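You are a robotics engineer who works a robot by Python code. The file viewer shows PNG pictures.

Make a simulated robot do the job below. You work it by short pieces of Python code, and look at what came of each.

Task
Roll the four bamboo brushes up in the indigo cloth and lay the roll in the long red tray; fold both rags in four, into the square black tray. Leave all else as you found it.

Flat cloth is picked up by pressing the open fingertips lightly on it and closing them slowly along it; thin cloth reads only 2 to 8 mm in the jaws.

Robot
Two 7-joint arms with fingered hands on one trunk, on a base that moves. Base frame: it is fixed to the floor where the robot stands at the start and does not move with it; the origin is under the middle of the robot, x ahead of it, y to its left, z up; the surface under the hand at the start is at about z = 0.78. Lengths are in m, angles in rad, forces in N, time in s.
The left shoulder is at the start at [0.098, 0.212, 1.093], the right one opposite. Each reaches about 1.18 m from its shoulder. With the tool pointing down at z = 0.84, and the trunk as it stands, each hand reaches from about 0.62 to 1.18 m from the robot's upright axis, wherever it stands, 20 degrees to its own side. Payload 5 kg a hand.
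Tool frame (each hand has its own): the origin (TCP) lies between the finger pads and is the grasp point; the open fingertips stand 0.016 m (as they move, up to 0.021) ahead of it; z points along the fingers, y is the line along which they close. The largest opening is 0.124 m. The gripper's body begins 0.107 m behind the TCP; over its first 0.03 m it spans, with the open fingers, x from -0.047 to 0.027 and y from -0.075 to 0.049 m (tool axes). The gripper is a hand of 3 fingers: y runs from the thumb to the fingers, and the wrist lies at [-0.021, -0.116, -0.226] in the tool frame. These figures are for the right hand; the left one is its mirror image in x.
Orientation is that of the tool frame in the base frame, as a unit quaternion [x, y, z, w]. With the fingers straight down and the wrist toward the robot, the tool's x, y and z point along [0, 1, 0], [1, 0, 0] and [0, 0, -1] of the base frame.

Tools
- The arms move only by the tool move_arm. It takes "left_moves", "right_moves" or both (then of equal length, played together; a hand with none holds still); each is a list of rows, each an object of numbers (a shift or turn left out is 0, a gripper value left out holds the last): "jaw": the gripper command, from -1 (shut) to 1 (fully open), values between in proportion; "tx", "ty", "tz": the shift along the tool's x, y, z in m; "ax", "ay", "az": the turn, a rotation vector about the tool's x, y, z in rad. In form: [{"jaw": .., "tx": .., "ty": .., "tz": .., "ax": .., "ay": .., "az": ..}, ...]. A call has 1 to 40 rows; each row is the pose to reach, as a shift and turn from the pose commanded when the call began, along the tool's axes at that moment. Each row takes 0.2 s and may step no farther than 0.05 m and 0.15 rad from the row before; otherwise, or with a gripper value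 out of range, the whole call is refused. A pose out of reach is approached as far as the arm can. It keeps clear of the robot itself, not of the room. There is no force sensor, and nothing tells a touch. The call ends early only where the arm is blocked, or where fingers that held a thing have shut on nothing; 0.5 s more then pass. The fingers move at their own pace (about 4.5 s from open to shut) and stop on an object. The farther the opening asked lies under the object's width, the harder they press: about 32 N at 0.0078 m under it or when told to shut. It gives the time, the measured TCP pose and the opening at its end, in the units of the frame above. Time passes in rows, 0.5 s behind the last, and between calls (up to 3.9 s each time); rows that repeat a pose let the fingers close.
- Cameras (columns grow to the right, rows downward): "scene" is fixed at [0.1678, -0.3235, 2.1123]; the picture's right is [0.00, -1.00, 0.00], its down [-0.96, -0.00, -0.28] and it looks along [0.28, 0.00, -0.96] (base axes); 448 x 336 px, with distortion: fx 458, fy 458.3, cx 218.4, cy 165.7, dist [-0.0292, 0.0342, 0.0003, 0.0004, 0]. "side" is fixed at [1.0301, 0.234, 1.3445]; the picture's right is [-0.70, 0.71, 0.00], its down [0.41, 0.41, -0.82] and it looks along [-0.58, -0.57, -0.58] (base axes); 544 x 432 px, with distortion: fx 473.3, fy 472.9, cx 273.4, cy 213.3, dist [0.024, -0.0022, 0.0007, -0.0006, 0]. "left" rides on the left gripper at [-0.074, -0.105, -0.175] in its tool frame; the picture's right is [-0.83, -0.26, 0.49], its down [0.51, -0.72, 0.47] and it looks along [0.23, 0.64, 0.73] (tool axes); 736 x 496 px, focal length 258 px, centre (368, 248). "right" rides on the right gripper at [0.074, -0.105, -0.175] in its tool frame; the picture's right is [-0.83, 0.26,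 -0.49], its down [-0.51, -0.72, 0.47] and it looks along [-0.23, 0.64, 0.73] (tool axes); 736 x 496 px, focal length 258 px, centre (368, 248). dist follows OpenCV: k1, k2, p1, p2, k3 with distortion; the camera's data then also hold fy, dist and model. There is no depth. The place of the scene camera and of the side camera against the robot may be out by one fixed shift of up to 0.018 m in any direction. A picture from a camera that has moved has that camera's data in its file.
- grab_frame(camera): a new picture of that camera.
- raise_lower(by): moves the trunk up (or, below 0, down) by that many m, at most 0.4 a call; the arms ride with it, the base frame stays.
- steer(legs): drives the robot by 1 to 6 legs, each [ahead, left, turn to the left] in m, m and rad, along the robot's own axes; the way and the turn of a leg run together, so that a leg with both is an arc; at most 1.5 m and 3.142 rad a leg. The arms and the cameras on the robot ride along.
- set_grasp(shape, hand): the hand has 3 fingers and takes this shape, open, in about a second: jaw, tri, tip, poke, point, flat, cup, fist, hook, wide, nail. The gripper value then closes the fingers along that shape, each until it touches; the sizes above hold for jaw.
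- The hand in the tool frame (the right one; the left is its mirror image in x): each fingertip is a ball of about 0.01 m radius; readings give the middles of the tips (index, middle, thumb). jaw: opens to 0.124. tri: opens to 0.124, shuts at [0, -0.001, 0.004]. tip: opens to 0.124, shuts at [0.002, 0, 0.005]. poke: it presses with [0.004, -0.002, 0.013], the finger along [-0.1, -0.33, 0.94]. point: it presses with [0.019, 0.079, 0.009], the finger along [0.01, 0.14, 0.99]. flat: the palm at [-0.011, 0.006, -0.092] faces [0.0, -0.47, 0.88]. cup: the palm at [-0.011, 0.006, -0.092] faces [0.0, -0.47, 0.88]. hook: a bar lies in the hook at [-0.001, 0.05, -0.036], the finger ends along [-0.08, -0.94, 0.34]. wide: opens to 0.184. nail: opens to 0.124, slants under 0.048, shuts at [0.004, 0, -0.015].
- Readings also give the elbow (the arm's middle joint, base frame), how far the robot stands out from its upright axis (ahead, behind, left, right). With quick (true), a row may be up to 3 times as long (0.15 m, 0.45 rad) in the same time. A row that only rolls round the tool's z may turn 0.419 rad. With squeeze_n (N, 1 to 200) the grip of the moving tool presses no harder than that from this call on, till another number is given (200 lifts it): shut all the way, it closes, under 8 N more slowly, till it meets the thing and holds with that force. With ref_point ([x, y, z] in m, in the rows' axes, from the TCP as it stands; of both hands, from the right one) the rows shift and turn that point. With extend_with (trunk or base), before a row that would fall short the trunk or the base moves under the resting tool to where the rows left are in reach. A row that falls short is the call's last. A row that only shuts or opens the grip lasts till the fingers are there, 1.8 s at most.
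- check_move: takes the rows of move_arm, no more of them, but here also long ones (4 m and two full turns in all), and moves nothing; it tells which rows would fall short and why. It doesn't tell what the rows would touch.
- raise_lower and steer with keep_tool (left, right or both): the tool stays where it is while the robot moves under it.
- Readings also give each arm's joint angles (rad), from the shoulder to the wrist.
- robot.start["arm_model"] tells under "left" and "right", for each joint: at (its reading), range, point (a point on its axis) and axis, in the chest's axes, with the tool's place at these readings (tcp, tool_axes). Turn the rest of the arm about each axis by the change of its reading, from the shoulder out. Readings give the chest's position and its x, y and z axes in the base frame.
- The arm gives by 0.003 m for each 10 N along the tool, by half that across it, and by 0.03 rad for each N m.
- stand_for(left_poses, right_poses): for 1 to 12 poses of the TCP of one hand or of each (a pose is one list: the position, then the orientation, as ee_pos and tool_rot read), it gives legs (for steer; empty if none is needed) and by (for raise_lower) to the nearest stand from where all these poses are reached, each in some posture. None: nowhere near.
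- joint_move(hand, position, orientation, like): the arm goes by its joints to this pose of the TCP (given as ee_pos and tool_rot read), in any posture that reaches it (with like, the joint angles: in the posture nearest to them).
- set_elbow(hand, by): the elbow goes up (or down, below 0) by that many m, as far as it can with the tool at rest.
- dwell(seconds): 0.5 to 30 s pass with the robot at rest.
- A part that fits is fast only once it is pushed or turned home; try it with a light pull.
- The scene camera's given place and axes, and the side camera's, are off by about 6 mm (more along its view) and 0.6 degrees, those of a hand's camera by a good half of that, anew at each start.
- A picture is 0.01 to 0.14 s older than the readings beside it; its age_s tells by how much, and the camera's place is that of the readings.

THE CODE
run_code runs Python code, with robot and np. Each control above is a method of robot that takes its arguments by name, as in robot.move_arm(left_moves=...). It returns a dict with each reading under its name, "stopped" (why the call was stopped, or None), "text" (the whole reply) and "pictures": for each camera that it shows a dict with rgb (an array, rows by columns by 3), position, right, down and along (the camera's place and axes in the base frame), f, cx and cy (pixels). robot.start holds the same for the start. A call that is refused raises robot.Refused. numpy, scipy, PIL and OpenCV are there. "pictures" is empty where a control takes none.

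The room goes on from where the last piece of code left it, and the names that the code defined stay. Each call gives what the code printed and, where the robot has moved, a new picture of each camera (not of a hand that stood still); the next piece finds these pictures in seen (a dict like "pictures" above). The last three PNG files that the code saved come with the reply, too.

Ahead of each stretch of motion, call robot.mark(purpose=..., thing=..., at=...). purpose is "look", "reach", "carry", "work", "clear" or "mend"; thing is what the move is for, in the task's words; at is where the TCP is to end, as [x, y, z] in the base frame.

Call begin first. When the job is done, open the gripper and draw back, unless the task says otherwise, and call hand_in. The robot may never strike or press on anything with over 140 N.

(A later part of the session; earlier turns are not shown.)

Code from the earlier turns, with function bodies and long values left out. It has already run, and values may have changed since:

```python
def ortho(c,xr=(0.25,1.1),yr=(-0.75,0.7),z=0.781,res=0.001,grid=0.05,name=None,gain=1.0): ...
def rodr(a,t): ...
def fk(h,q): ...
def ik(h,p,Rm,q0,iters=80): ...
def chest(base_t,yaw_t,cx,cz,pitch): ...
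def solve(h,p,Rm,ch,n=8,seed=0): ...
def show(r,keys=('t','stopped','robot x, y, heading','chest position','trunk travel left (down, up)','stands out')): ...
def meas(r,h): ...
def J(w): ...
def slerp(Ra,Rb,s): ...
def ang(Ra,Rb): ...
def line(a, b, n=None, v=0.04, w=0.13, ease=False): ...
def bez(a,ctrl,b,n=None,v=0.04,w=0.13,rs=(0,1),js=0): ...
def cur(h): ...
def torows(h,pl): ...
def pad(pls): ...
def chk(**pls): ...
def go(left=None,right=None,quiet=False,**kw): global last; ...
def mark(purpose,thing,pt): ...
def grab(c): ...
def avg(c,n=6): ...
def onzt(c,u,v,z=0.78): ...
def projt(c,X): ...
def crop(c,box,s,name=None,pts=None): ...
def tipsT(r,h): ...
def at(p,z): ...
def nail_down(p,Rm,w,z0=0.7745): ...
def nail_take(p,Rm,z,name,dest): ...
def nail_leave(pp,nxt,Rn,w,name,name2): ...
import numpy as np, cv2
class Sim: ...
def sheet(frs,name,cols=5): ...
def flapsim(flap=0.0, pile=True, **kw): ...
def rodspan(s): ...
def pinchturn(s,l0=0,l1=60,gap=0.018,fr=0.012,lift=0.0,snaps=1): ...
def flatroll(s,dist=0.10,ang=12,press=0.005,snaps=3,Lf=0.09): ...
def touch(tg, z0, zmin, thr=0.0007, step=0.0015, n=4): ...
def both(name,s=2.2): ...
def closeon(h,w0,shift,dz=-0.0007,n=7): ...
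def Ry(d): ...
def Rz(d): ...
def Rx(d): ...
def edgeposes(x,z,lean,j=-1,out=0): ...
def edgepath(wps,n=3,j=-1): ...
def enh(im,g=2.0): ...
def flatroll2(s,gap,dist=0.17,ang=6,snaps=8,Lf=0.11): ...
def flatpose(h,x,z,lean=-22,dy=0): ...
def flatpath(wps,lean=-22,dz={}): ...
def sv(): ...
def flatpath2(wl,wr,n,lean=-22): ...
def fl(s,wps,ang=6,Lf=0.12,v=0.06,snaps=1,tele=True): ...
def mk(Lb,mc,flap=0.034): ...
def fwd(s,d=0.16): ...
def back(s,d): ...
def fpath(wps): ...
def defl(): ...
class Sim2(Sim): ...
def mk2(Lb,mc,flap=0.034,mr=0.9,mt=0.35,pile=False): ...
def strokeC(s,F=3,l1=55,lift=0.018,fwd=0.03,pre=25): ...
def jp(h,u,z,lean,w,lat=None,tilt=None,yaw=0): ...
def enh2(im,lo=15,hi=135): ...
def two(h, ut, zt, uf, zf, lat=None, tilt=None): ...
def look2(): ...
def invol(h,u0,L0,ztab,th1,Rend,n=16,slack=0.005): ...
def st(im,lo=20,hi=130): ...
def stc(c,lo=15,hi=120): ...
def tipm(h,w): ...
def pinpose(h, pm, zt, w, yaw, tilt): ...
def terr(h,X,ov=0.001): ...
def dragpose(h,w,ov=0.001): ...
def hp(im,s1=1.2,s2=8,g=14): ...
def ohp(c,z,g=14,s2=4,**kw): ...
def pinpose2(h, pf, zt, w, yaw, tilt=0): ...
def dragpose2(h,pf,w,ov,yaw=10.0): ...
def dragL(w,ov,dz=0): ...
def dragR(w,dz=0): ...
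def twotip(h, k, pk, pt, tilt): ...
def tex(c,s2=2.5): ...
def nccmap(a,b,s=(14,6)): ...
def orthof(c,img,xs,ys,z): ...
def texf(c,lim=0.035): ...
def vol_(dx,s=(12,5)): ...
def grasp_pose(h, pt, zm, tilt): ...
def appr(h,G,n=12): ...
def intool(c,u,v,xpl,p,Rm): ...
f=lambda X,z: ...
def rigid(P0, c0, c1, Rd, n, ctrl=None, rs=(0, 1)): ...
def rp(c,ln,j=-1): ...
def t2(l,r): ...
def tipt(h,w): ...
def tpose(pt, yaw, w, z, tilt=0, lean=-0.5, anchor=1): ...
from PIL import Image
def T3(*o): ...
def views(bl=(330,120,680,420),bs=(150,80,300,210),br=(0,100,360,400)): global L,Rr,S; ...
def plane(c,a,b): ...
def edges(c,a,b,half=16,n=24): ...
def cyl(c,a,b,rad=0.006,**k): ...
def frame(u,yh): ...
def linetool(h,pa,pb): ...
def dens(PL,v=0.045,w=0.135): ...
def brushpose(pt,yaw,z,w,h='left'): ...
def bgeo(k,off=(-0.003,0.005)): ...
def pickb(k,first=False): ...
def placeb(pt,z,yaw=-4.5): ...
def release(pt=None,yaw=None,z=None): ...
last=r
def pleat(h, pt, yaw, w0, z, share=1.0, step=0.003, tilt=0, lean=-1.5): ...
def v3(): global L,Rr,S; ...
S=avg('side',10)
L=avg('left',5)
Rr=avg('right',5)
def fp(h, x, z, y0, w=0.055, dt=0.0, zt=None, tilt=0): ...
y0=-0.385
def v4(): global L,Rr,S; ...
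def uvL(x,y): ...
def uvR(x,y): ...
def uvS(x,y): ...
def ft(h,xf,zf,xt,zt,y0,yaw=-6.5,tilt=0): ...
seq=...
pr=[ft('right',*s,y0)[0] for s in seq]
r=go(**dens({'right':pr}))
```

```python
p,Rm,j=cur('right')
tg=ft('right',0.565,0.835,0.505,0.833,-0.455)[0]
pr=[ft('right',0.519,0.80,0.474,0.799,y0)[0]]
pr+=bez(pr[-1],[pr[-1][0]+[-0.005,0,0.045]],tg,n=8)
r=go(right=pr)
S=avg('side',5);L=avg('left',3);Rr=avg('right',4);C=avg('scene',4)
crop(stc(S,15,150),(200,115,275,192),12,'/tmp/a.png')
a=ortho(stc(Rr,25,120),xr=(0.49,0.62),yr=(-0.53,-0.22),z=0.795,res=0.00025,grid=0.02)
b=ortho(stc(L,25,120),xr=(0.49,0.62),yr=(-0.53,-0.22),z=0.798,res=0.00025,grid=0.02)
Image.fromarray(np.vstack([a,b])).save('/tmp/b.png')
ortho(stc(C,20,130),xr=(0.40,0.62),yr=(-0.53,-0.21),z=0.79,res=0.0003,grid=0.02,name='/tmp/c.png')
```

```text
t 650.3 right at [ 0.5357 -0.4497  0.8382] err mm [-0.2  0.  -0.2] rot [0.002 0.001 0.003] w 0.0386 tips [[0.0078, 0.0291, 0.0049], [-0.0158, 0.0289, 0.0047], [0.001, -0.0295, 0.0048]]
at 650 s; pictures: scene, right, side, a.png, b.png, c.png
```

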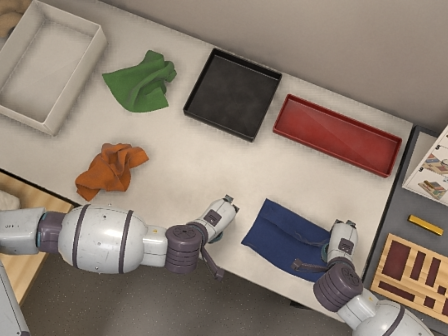

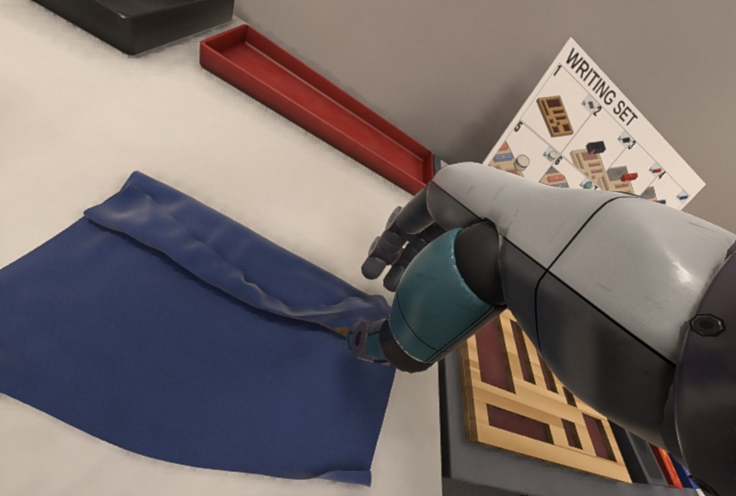

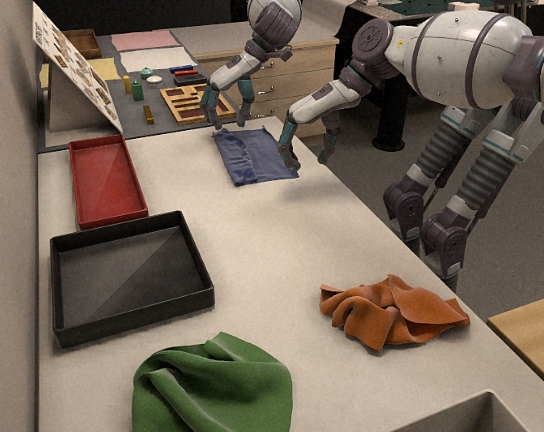

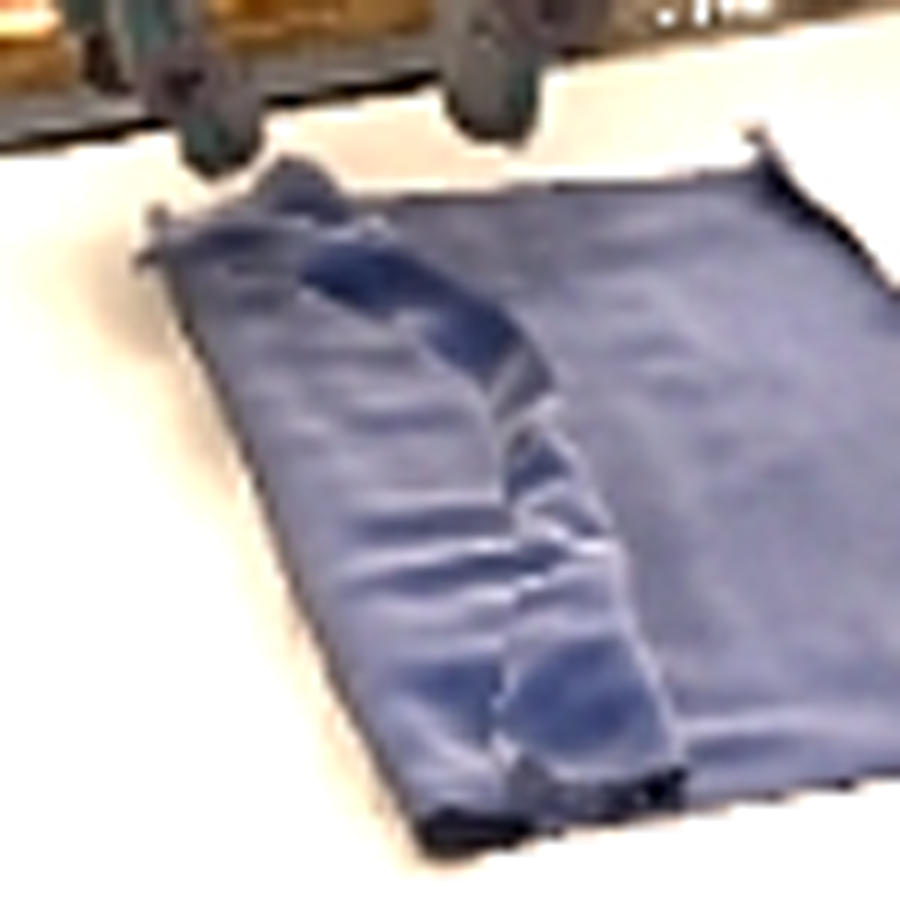

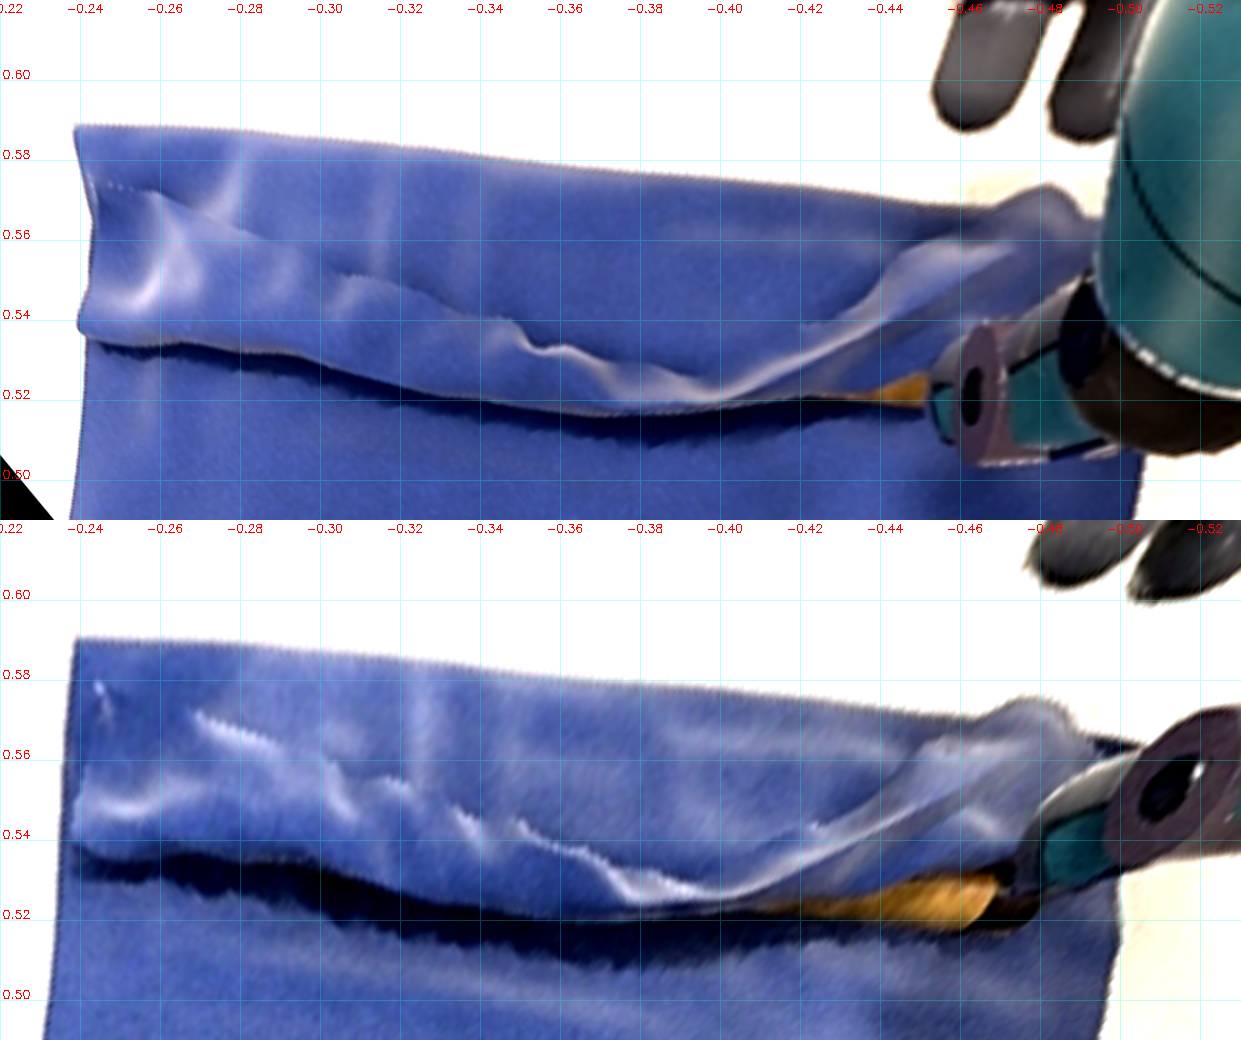

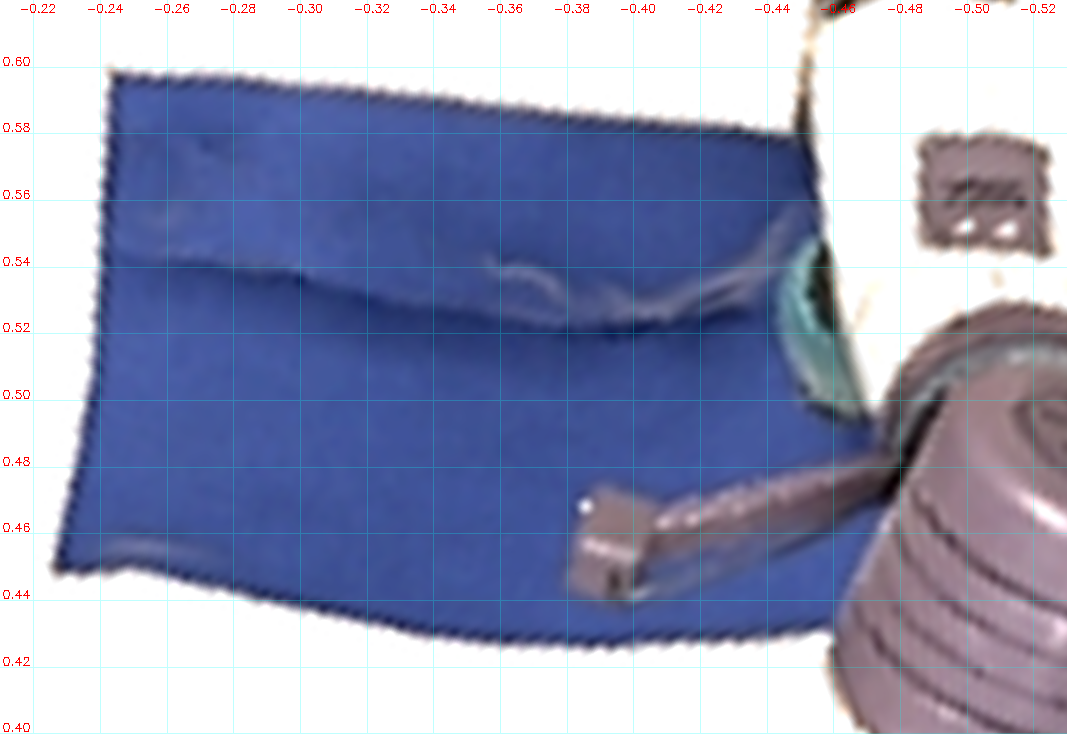

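```python
def fs(h,x,z,y0,yaw,w=0.03,dt=0.004):
    e=np.array([np.cos(np.radians(yaw)),np.sin(np.radians(yaw)),0]);dz=0.003 if h=='left' else 0
    return pinpose2(h,np.array([0.55,y0,z+dz])+e*(x-0.55),max(z,0.797)+dz+dt,w,yaw)[0]
sl=[(0.566,0.815),(0.565,0.806),(0.562,0.8035),(0.557,0.8035),(0.552,0.8035),(0.547,0.8035),(0.542,0.803),(0.537,0.801),(0.532,0.7985),(0.527,0.796),(0.521,0.7945),(0.515,0.794),(0.509,0.794),(0.503,0.7945),(0.497,0.797)]
sr=[(0.586,0.812),(0.584,0.803),(0.577,0.8035),(0.570,0.8045),(0.563,0.8045),(0.556,0.8045),(0.549,0.8045),(0.542,0.8045),(0.535,0.8045),(0.528,0.8045),(0.521,0.8035),(0.514,0.80),(0.507,0.796),(0.500,0.7945),(0.493,0.797)]
pl=[fs('left',x,z,-0.303,-17,dt=0) for x,z in sl];pr=[fs('right',x,z,-0.463,4,dt=0) for x,z in sr]
pl=bez(cur('left'),[(0.50,-0.22,0.88),pl[0][0]+[0,0,0.04]],pl[0],n=8)+pl[1:]
pr=bez(cur('right'),[pr[0][0]+[0,-0.005,0.03]],pr[0],n=8)+pr[1:]
c=chk(left=pl,right=pr)
if 'every row' in c['text']:
    mark('work','indigo cloth',pr[-1][0])
    r=go(left=pl,right=pr)
    S=avg('side',3);L=avg('left',3);Rr=avg('right',3)
    crop(stc(L,15,130),(300,130,720,380),2.8,'/tmp/a.png');crop(stc(Rr,15,130),(20,130,440,380),2.8,'/tmp/b.png');crop(stc(S,15,150),(200,115,300,192),10,'/tmp/c.png')
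```

```text
CHECK every row is in reach
left fingertips at the last pose, as now bent (base frame): [[0.337, -0.476, 0.8], [0.354, -0.458, 0.8], [0.297, -0.43, 0.801]]
right fingertips at the last pose, as now bent (base frame): [[0.272, -0.616, 0.797], [0.264, -0.638, 0.797], [0.214, -0.604, 0.797]]
t 655.2 left at [ 0.4738 -0.283   0.8043] err mm [-0.6  0.7 -0.2] rot [-0.002 -0.001 -0.001] w 0.0286 tips [[-0.0091, 0.0247, 0.0048], [0.0151, 0.0249, 0.0053], [0.0011, -0.0248, 0.0042]]
t 655.2 right at [ 0.468  -0.4643  0.8016] err mm [-0.1  0.8  0.1] rot [-0.003  0.004 -0.005] w 0.0289 tips [[0.0088, 0.0249, 0.0054], [-0.0157, 0.0251, 0.0051], [0.0, -0.0269, 0.004]]
at 656 s; pictures: scene, right, left, side, a.png, b.png, c.png
```

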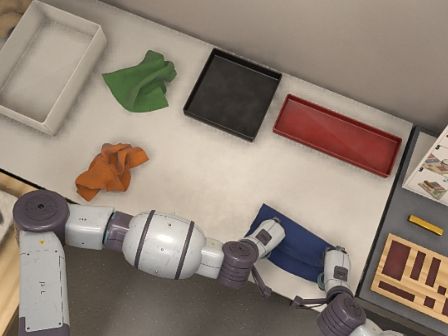

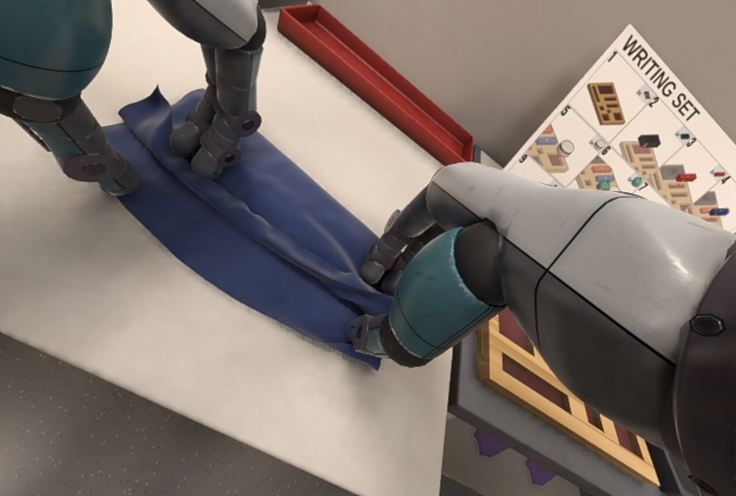

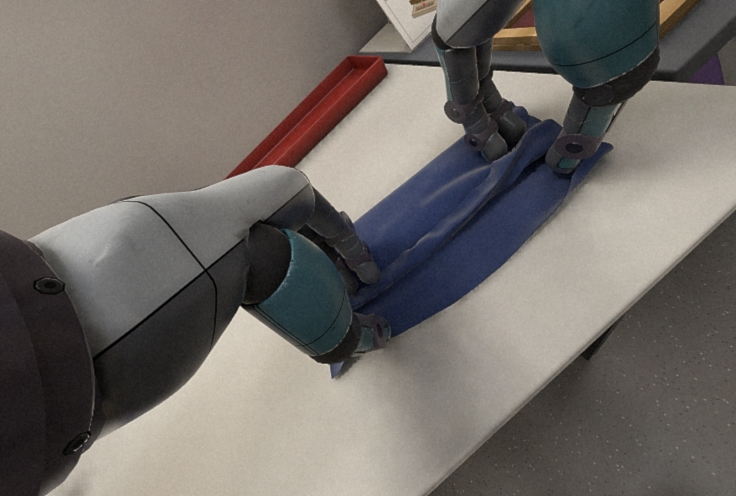

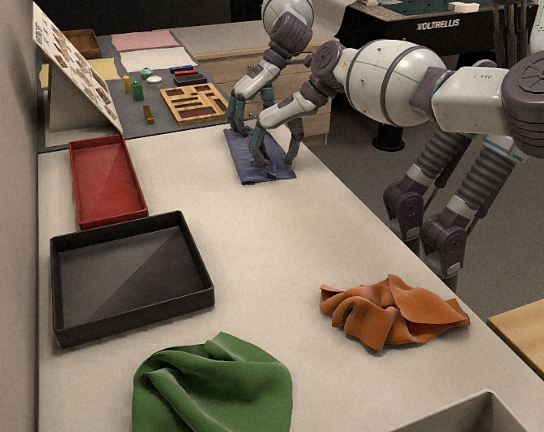

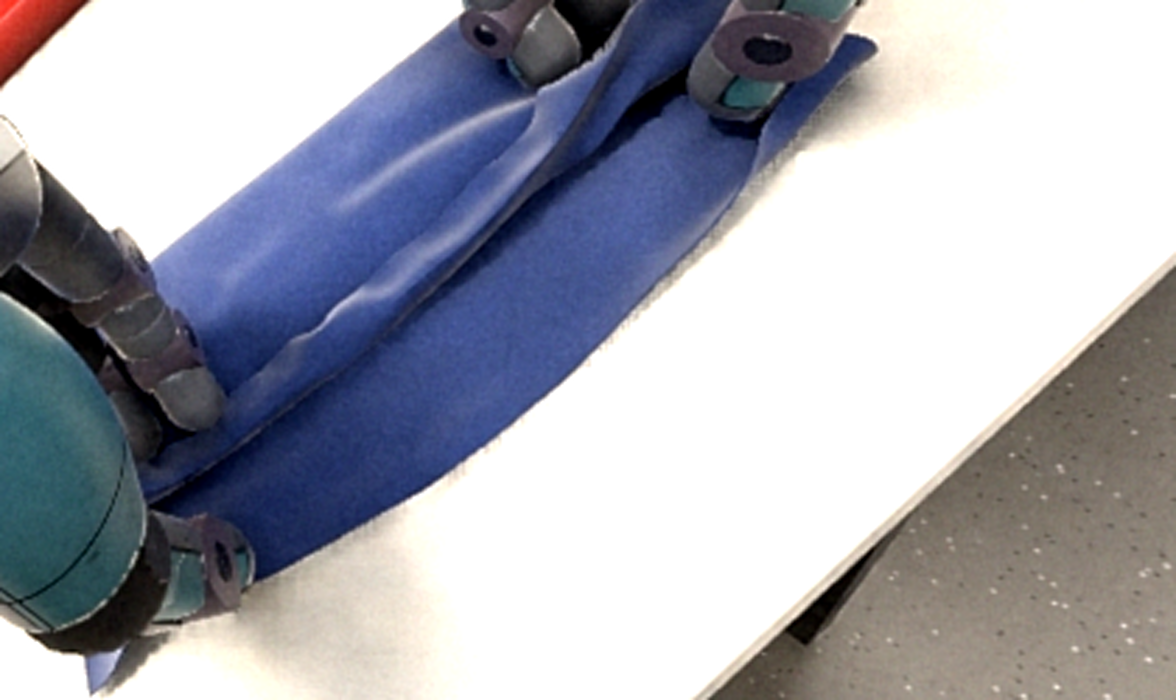

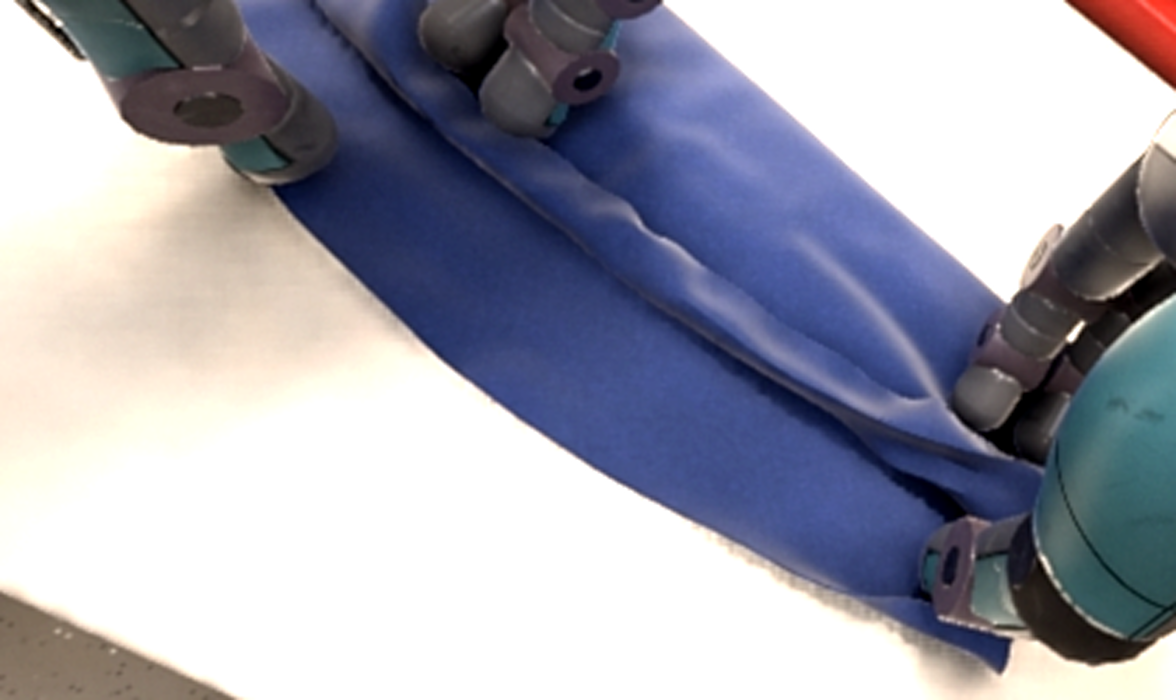

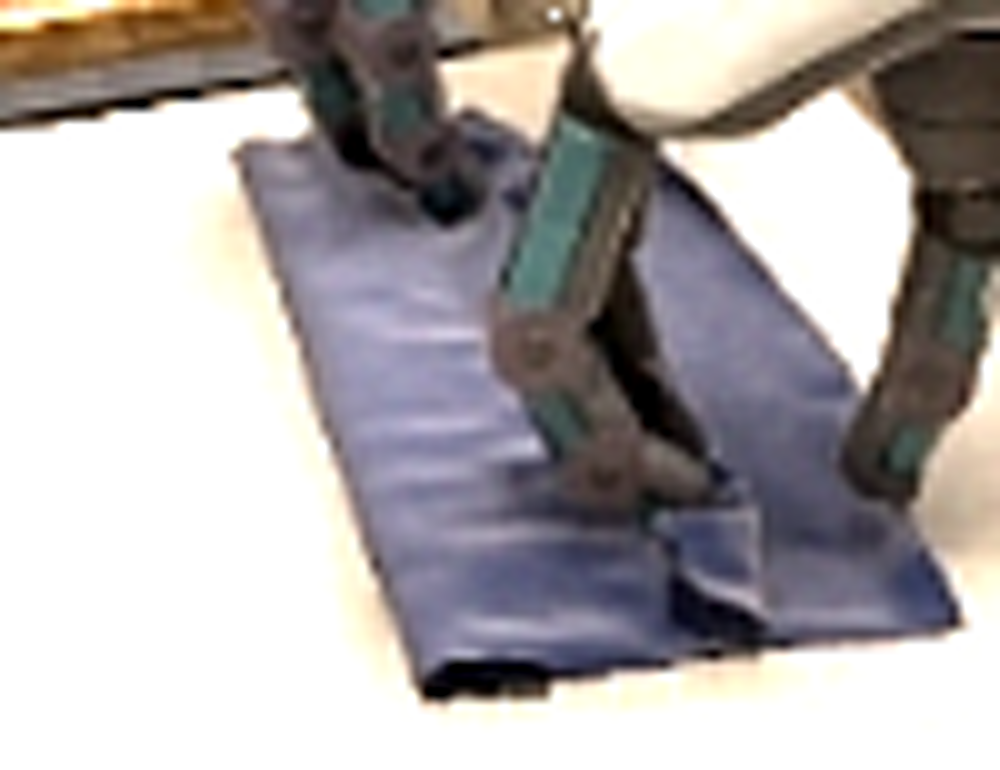

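```python
L=avg('left',2);Rr=avg('right',2);S=avg('side',4);C=avg('scene',4)
Image.fromarray(stc(L,10,170)['rgb']).resize((1472,992),Image.BICUBIC).save('/tmp/a.png')
Image.fromarray(stc(Rr,10,170)['rgb']).resize((1472,992),Image.BICUBIC).save('/tmp/b.png')
Image.fromarray(S['rgb']).resize((1360,1080),Image.BICUBIC).save('/tmp/c.png')
print(cur('left'),cur('right'))
```

```text
(array([ 0.4745, -0.2837,  0.8045]), array([[ 0.2924,  0.9561,  0.021 ],
       [ 0.9563, -0.2923, -0.0064],
       [ 0.    ,  0.022 , -0.9998]]), -0.5161290322580645) (array([ 0.4681, -0.4651,  0.8015]), array([[-0.0698,  0.9973,  0.022 ],
       [ 0.9976,  0.0697,  0.0015],
       [ 0.    ,  0.022 , -0.9998]]), -0.5161290322580645)
at 656 s; pictures: a.png, b.png, c.png
```

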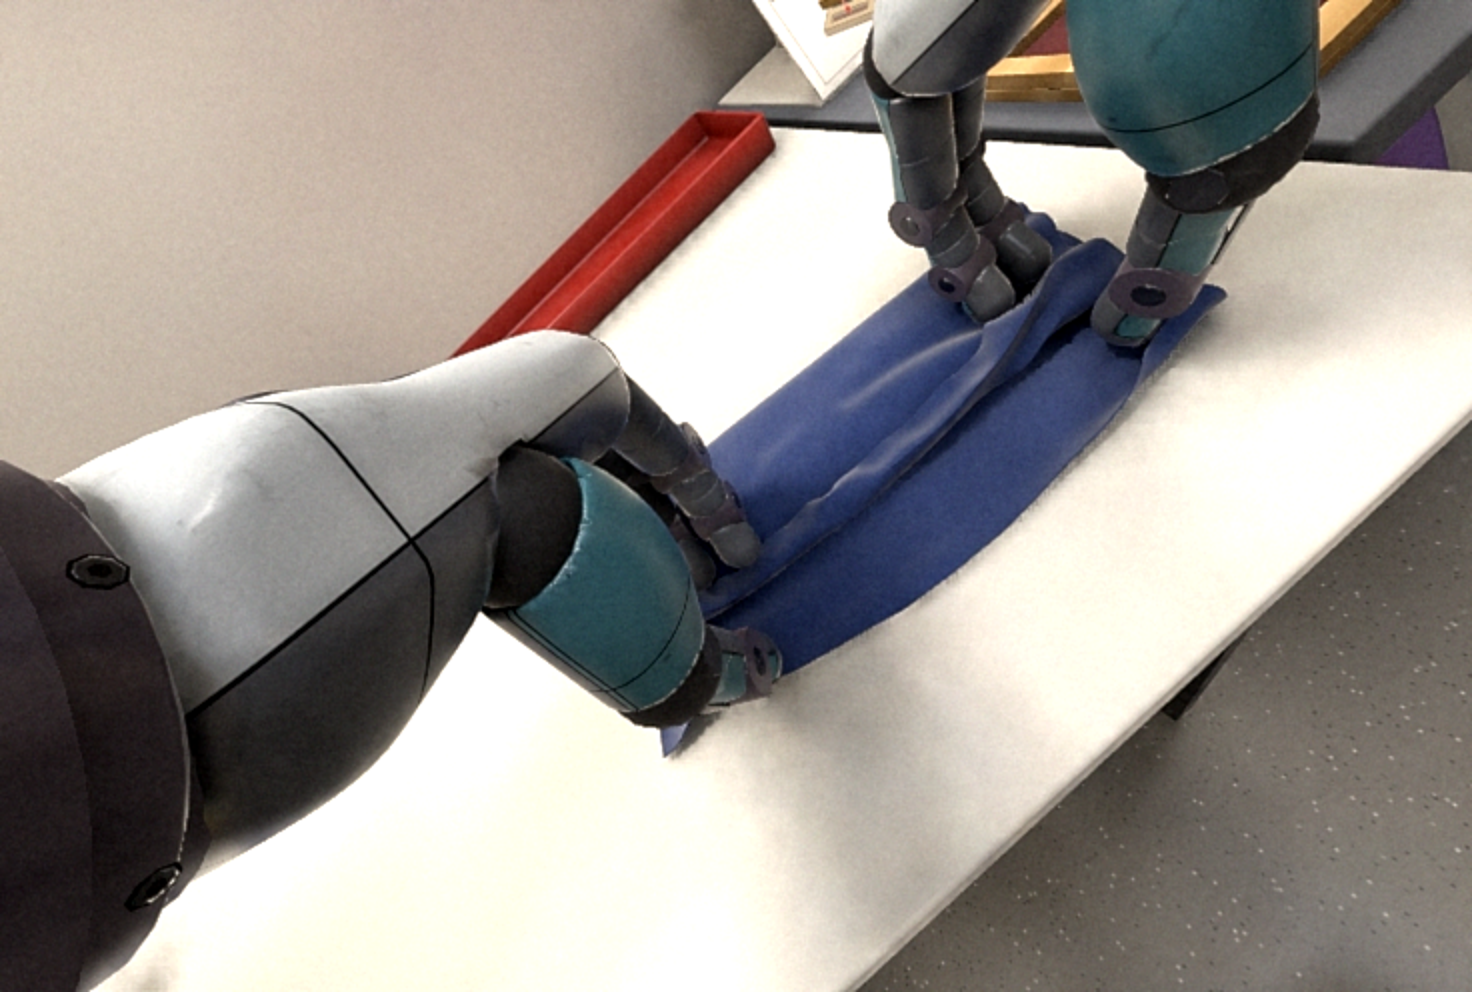

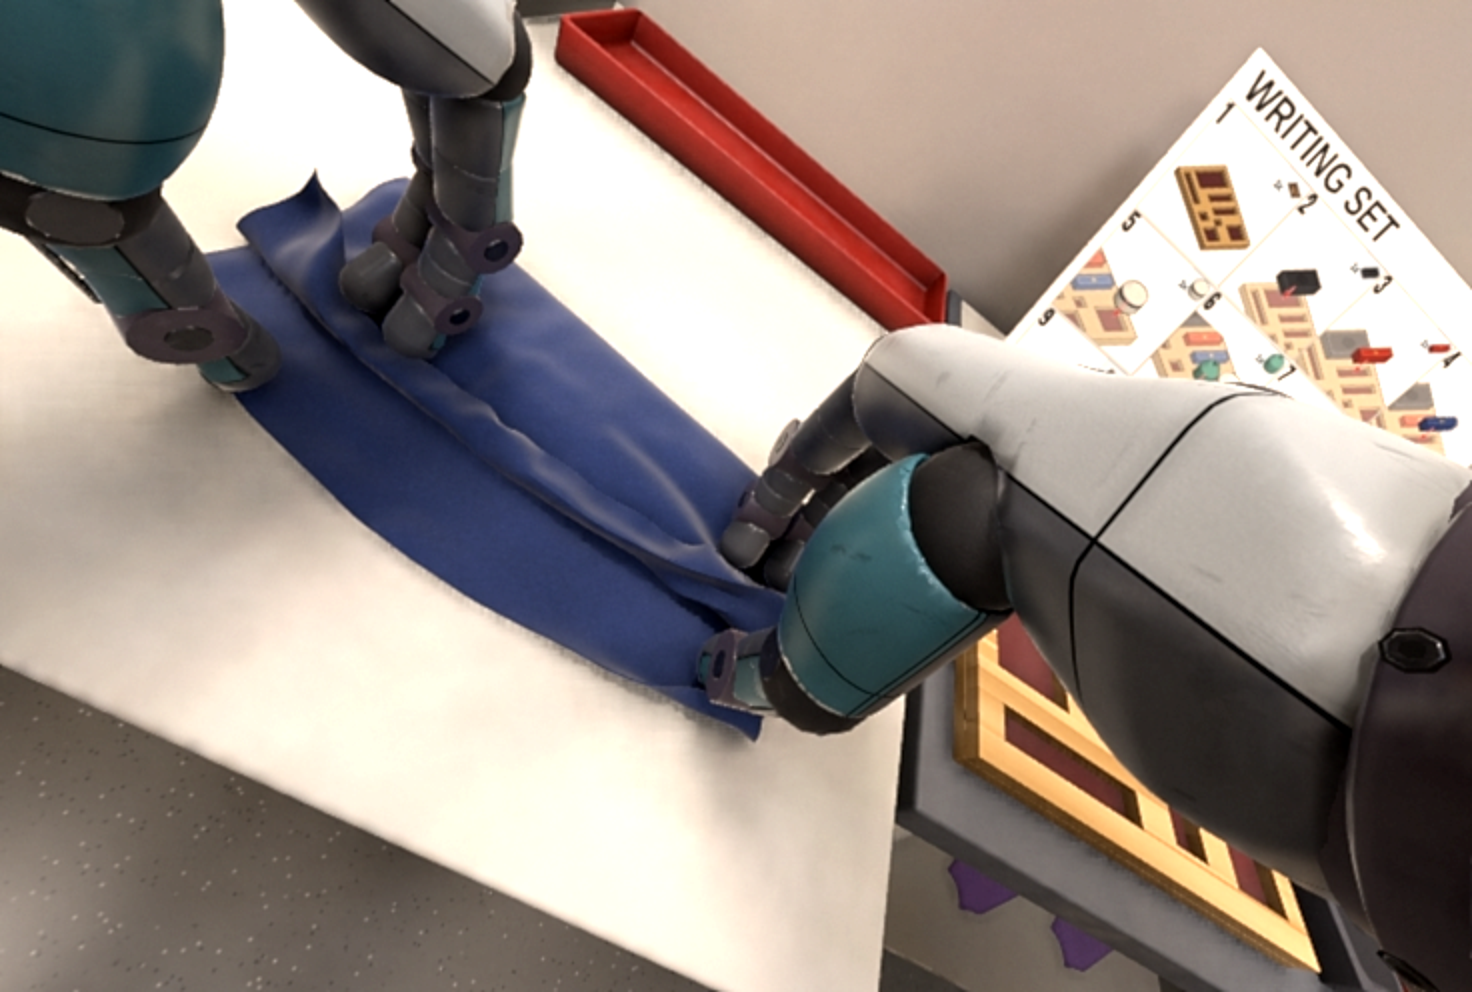

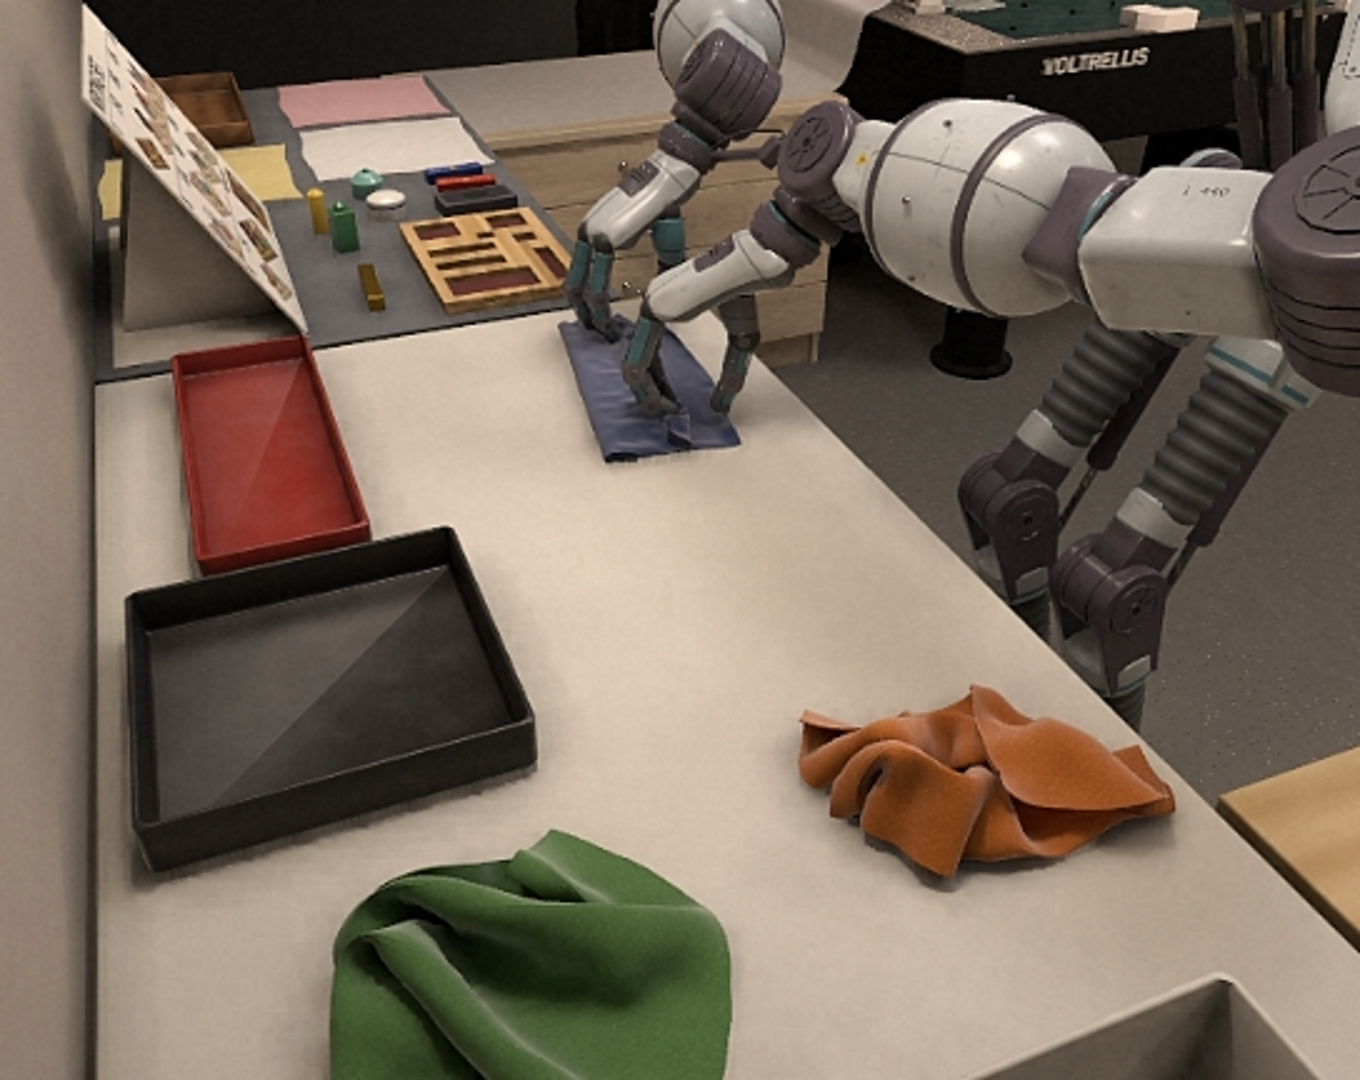

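```python
a=ortho(stc(L,10,150),(0.38,0.64),(-0.56,-0.18),z=0.786,res=0.0004,grid=0.02,name='/tmp/a.png')
a=ortho(stc(Rr,10,150),(0.38,0.64),(-0.56,-0.18),z=0.783,res=0.0004,grid=0.02,name='/tmp/b.png')
a=ortho(stc(S,10,190),(0.38,0.64),(-0.56,-0.18),z=0.783,res=0.0004,grid=0.02,name='/tmp/c.png')
```

```text
at 656 s; pictures: a.png, b.png, c.png
```

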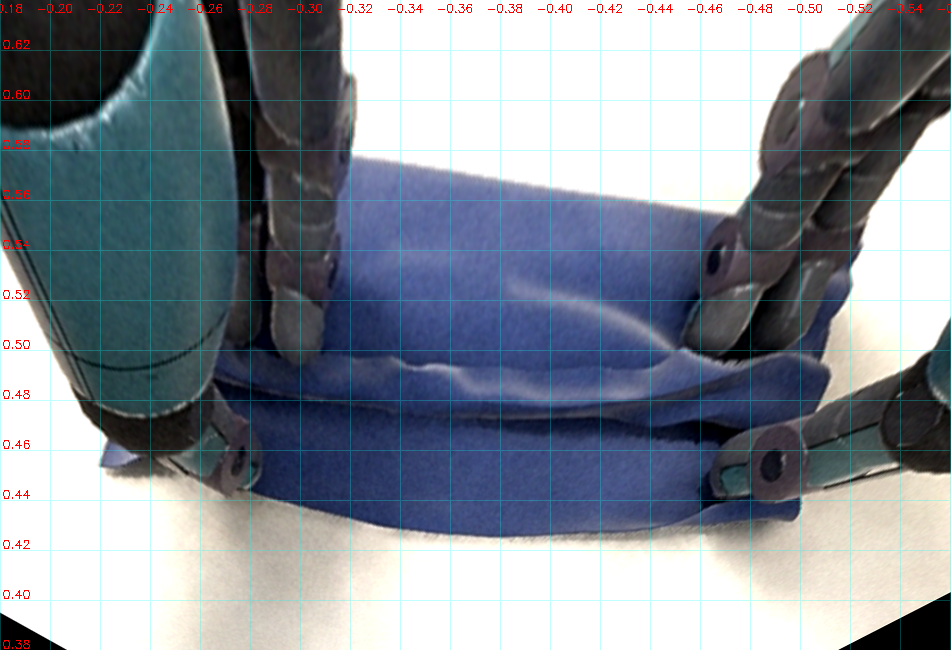

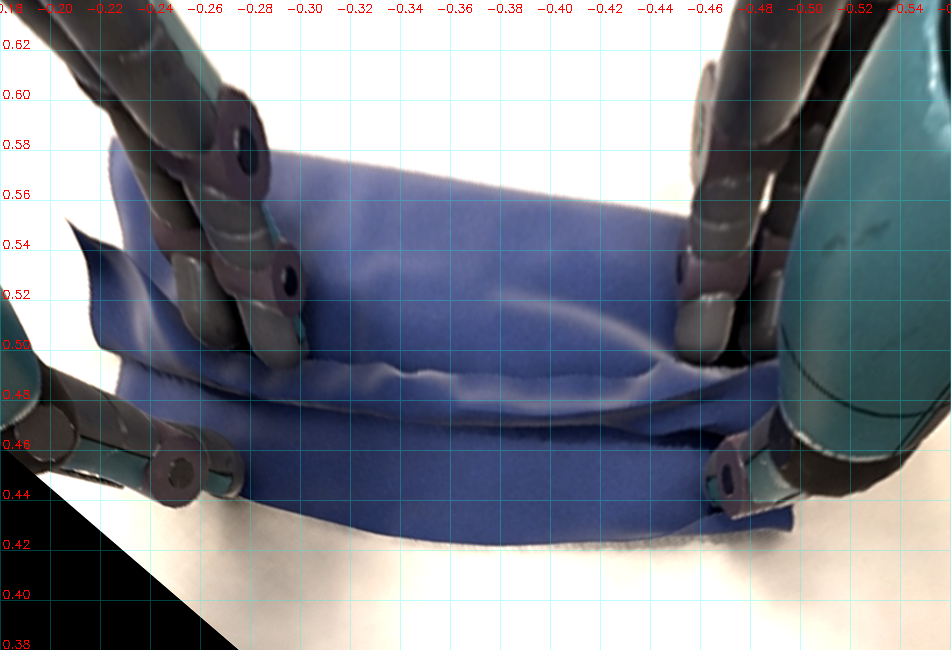

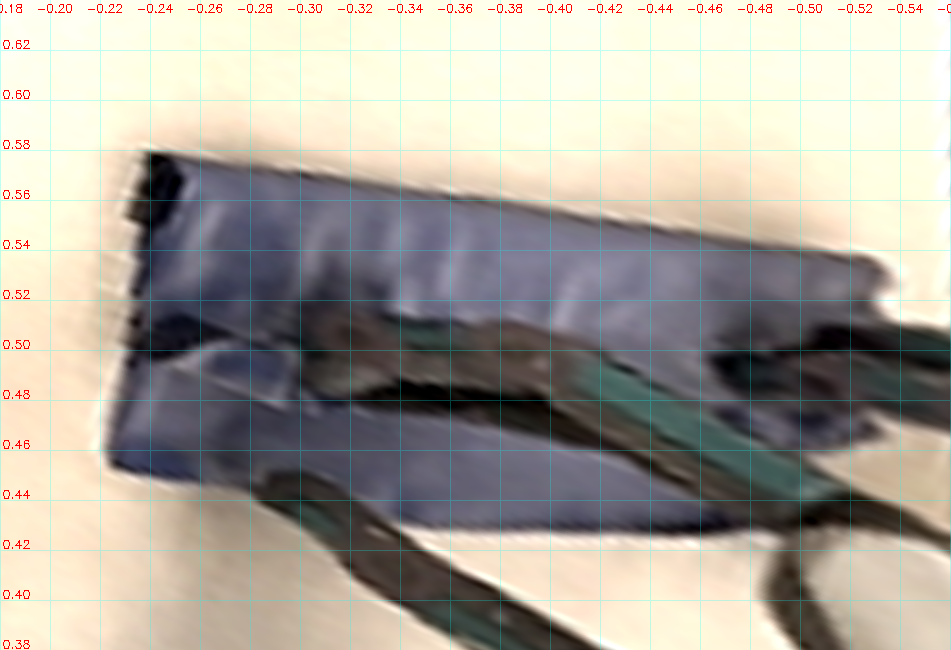

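```python
crop(stc(S,15,150),(215,115,305,192),12,'/tmp/a.png');crop(stc(L,15,130),(330,90,630,340),4.5,'/tmp/b.png');crop(stc(Rr,15,130),(90,70,410,380),4,'/tmp/c.png')
print(tipsT(last,'left'),tipsT(last,'right'))
```

```text
[[ 0.4949 -0.299   0.8001]
 [ 0.5022 -0.2759  0.7996]
 [ 0.4505 -0.2747  0.7995]] [[ 0.4924 -0.4539  0.7966]
 [ 0.4942 -0.4784  0.797 ]
 [ 0.4412 -0.4661  0.7971]]
at 656 s; pictures: a.png, b.png, c.png
```

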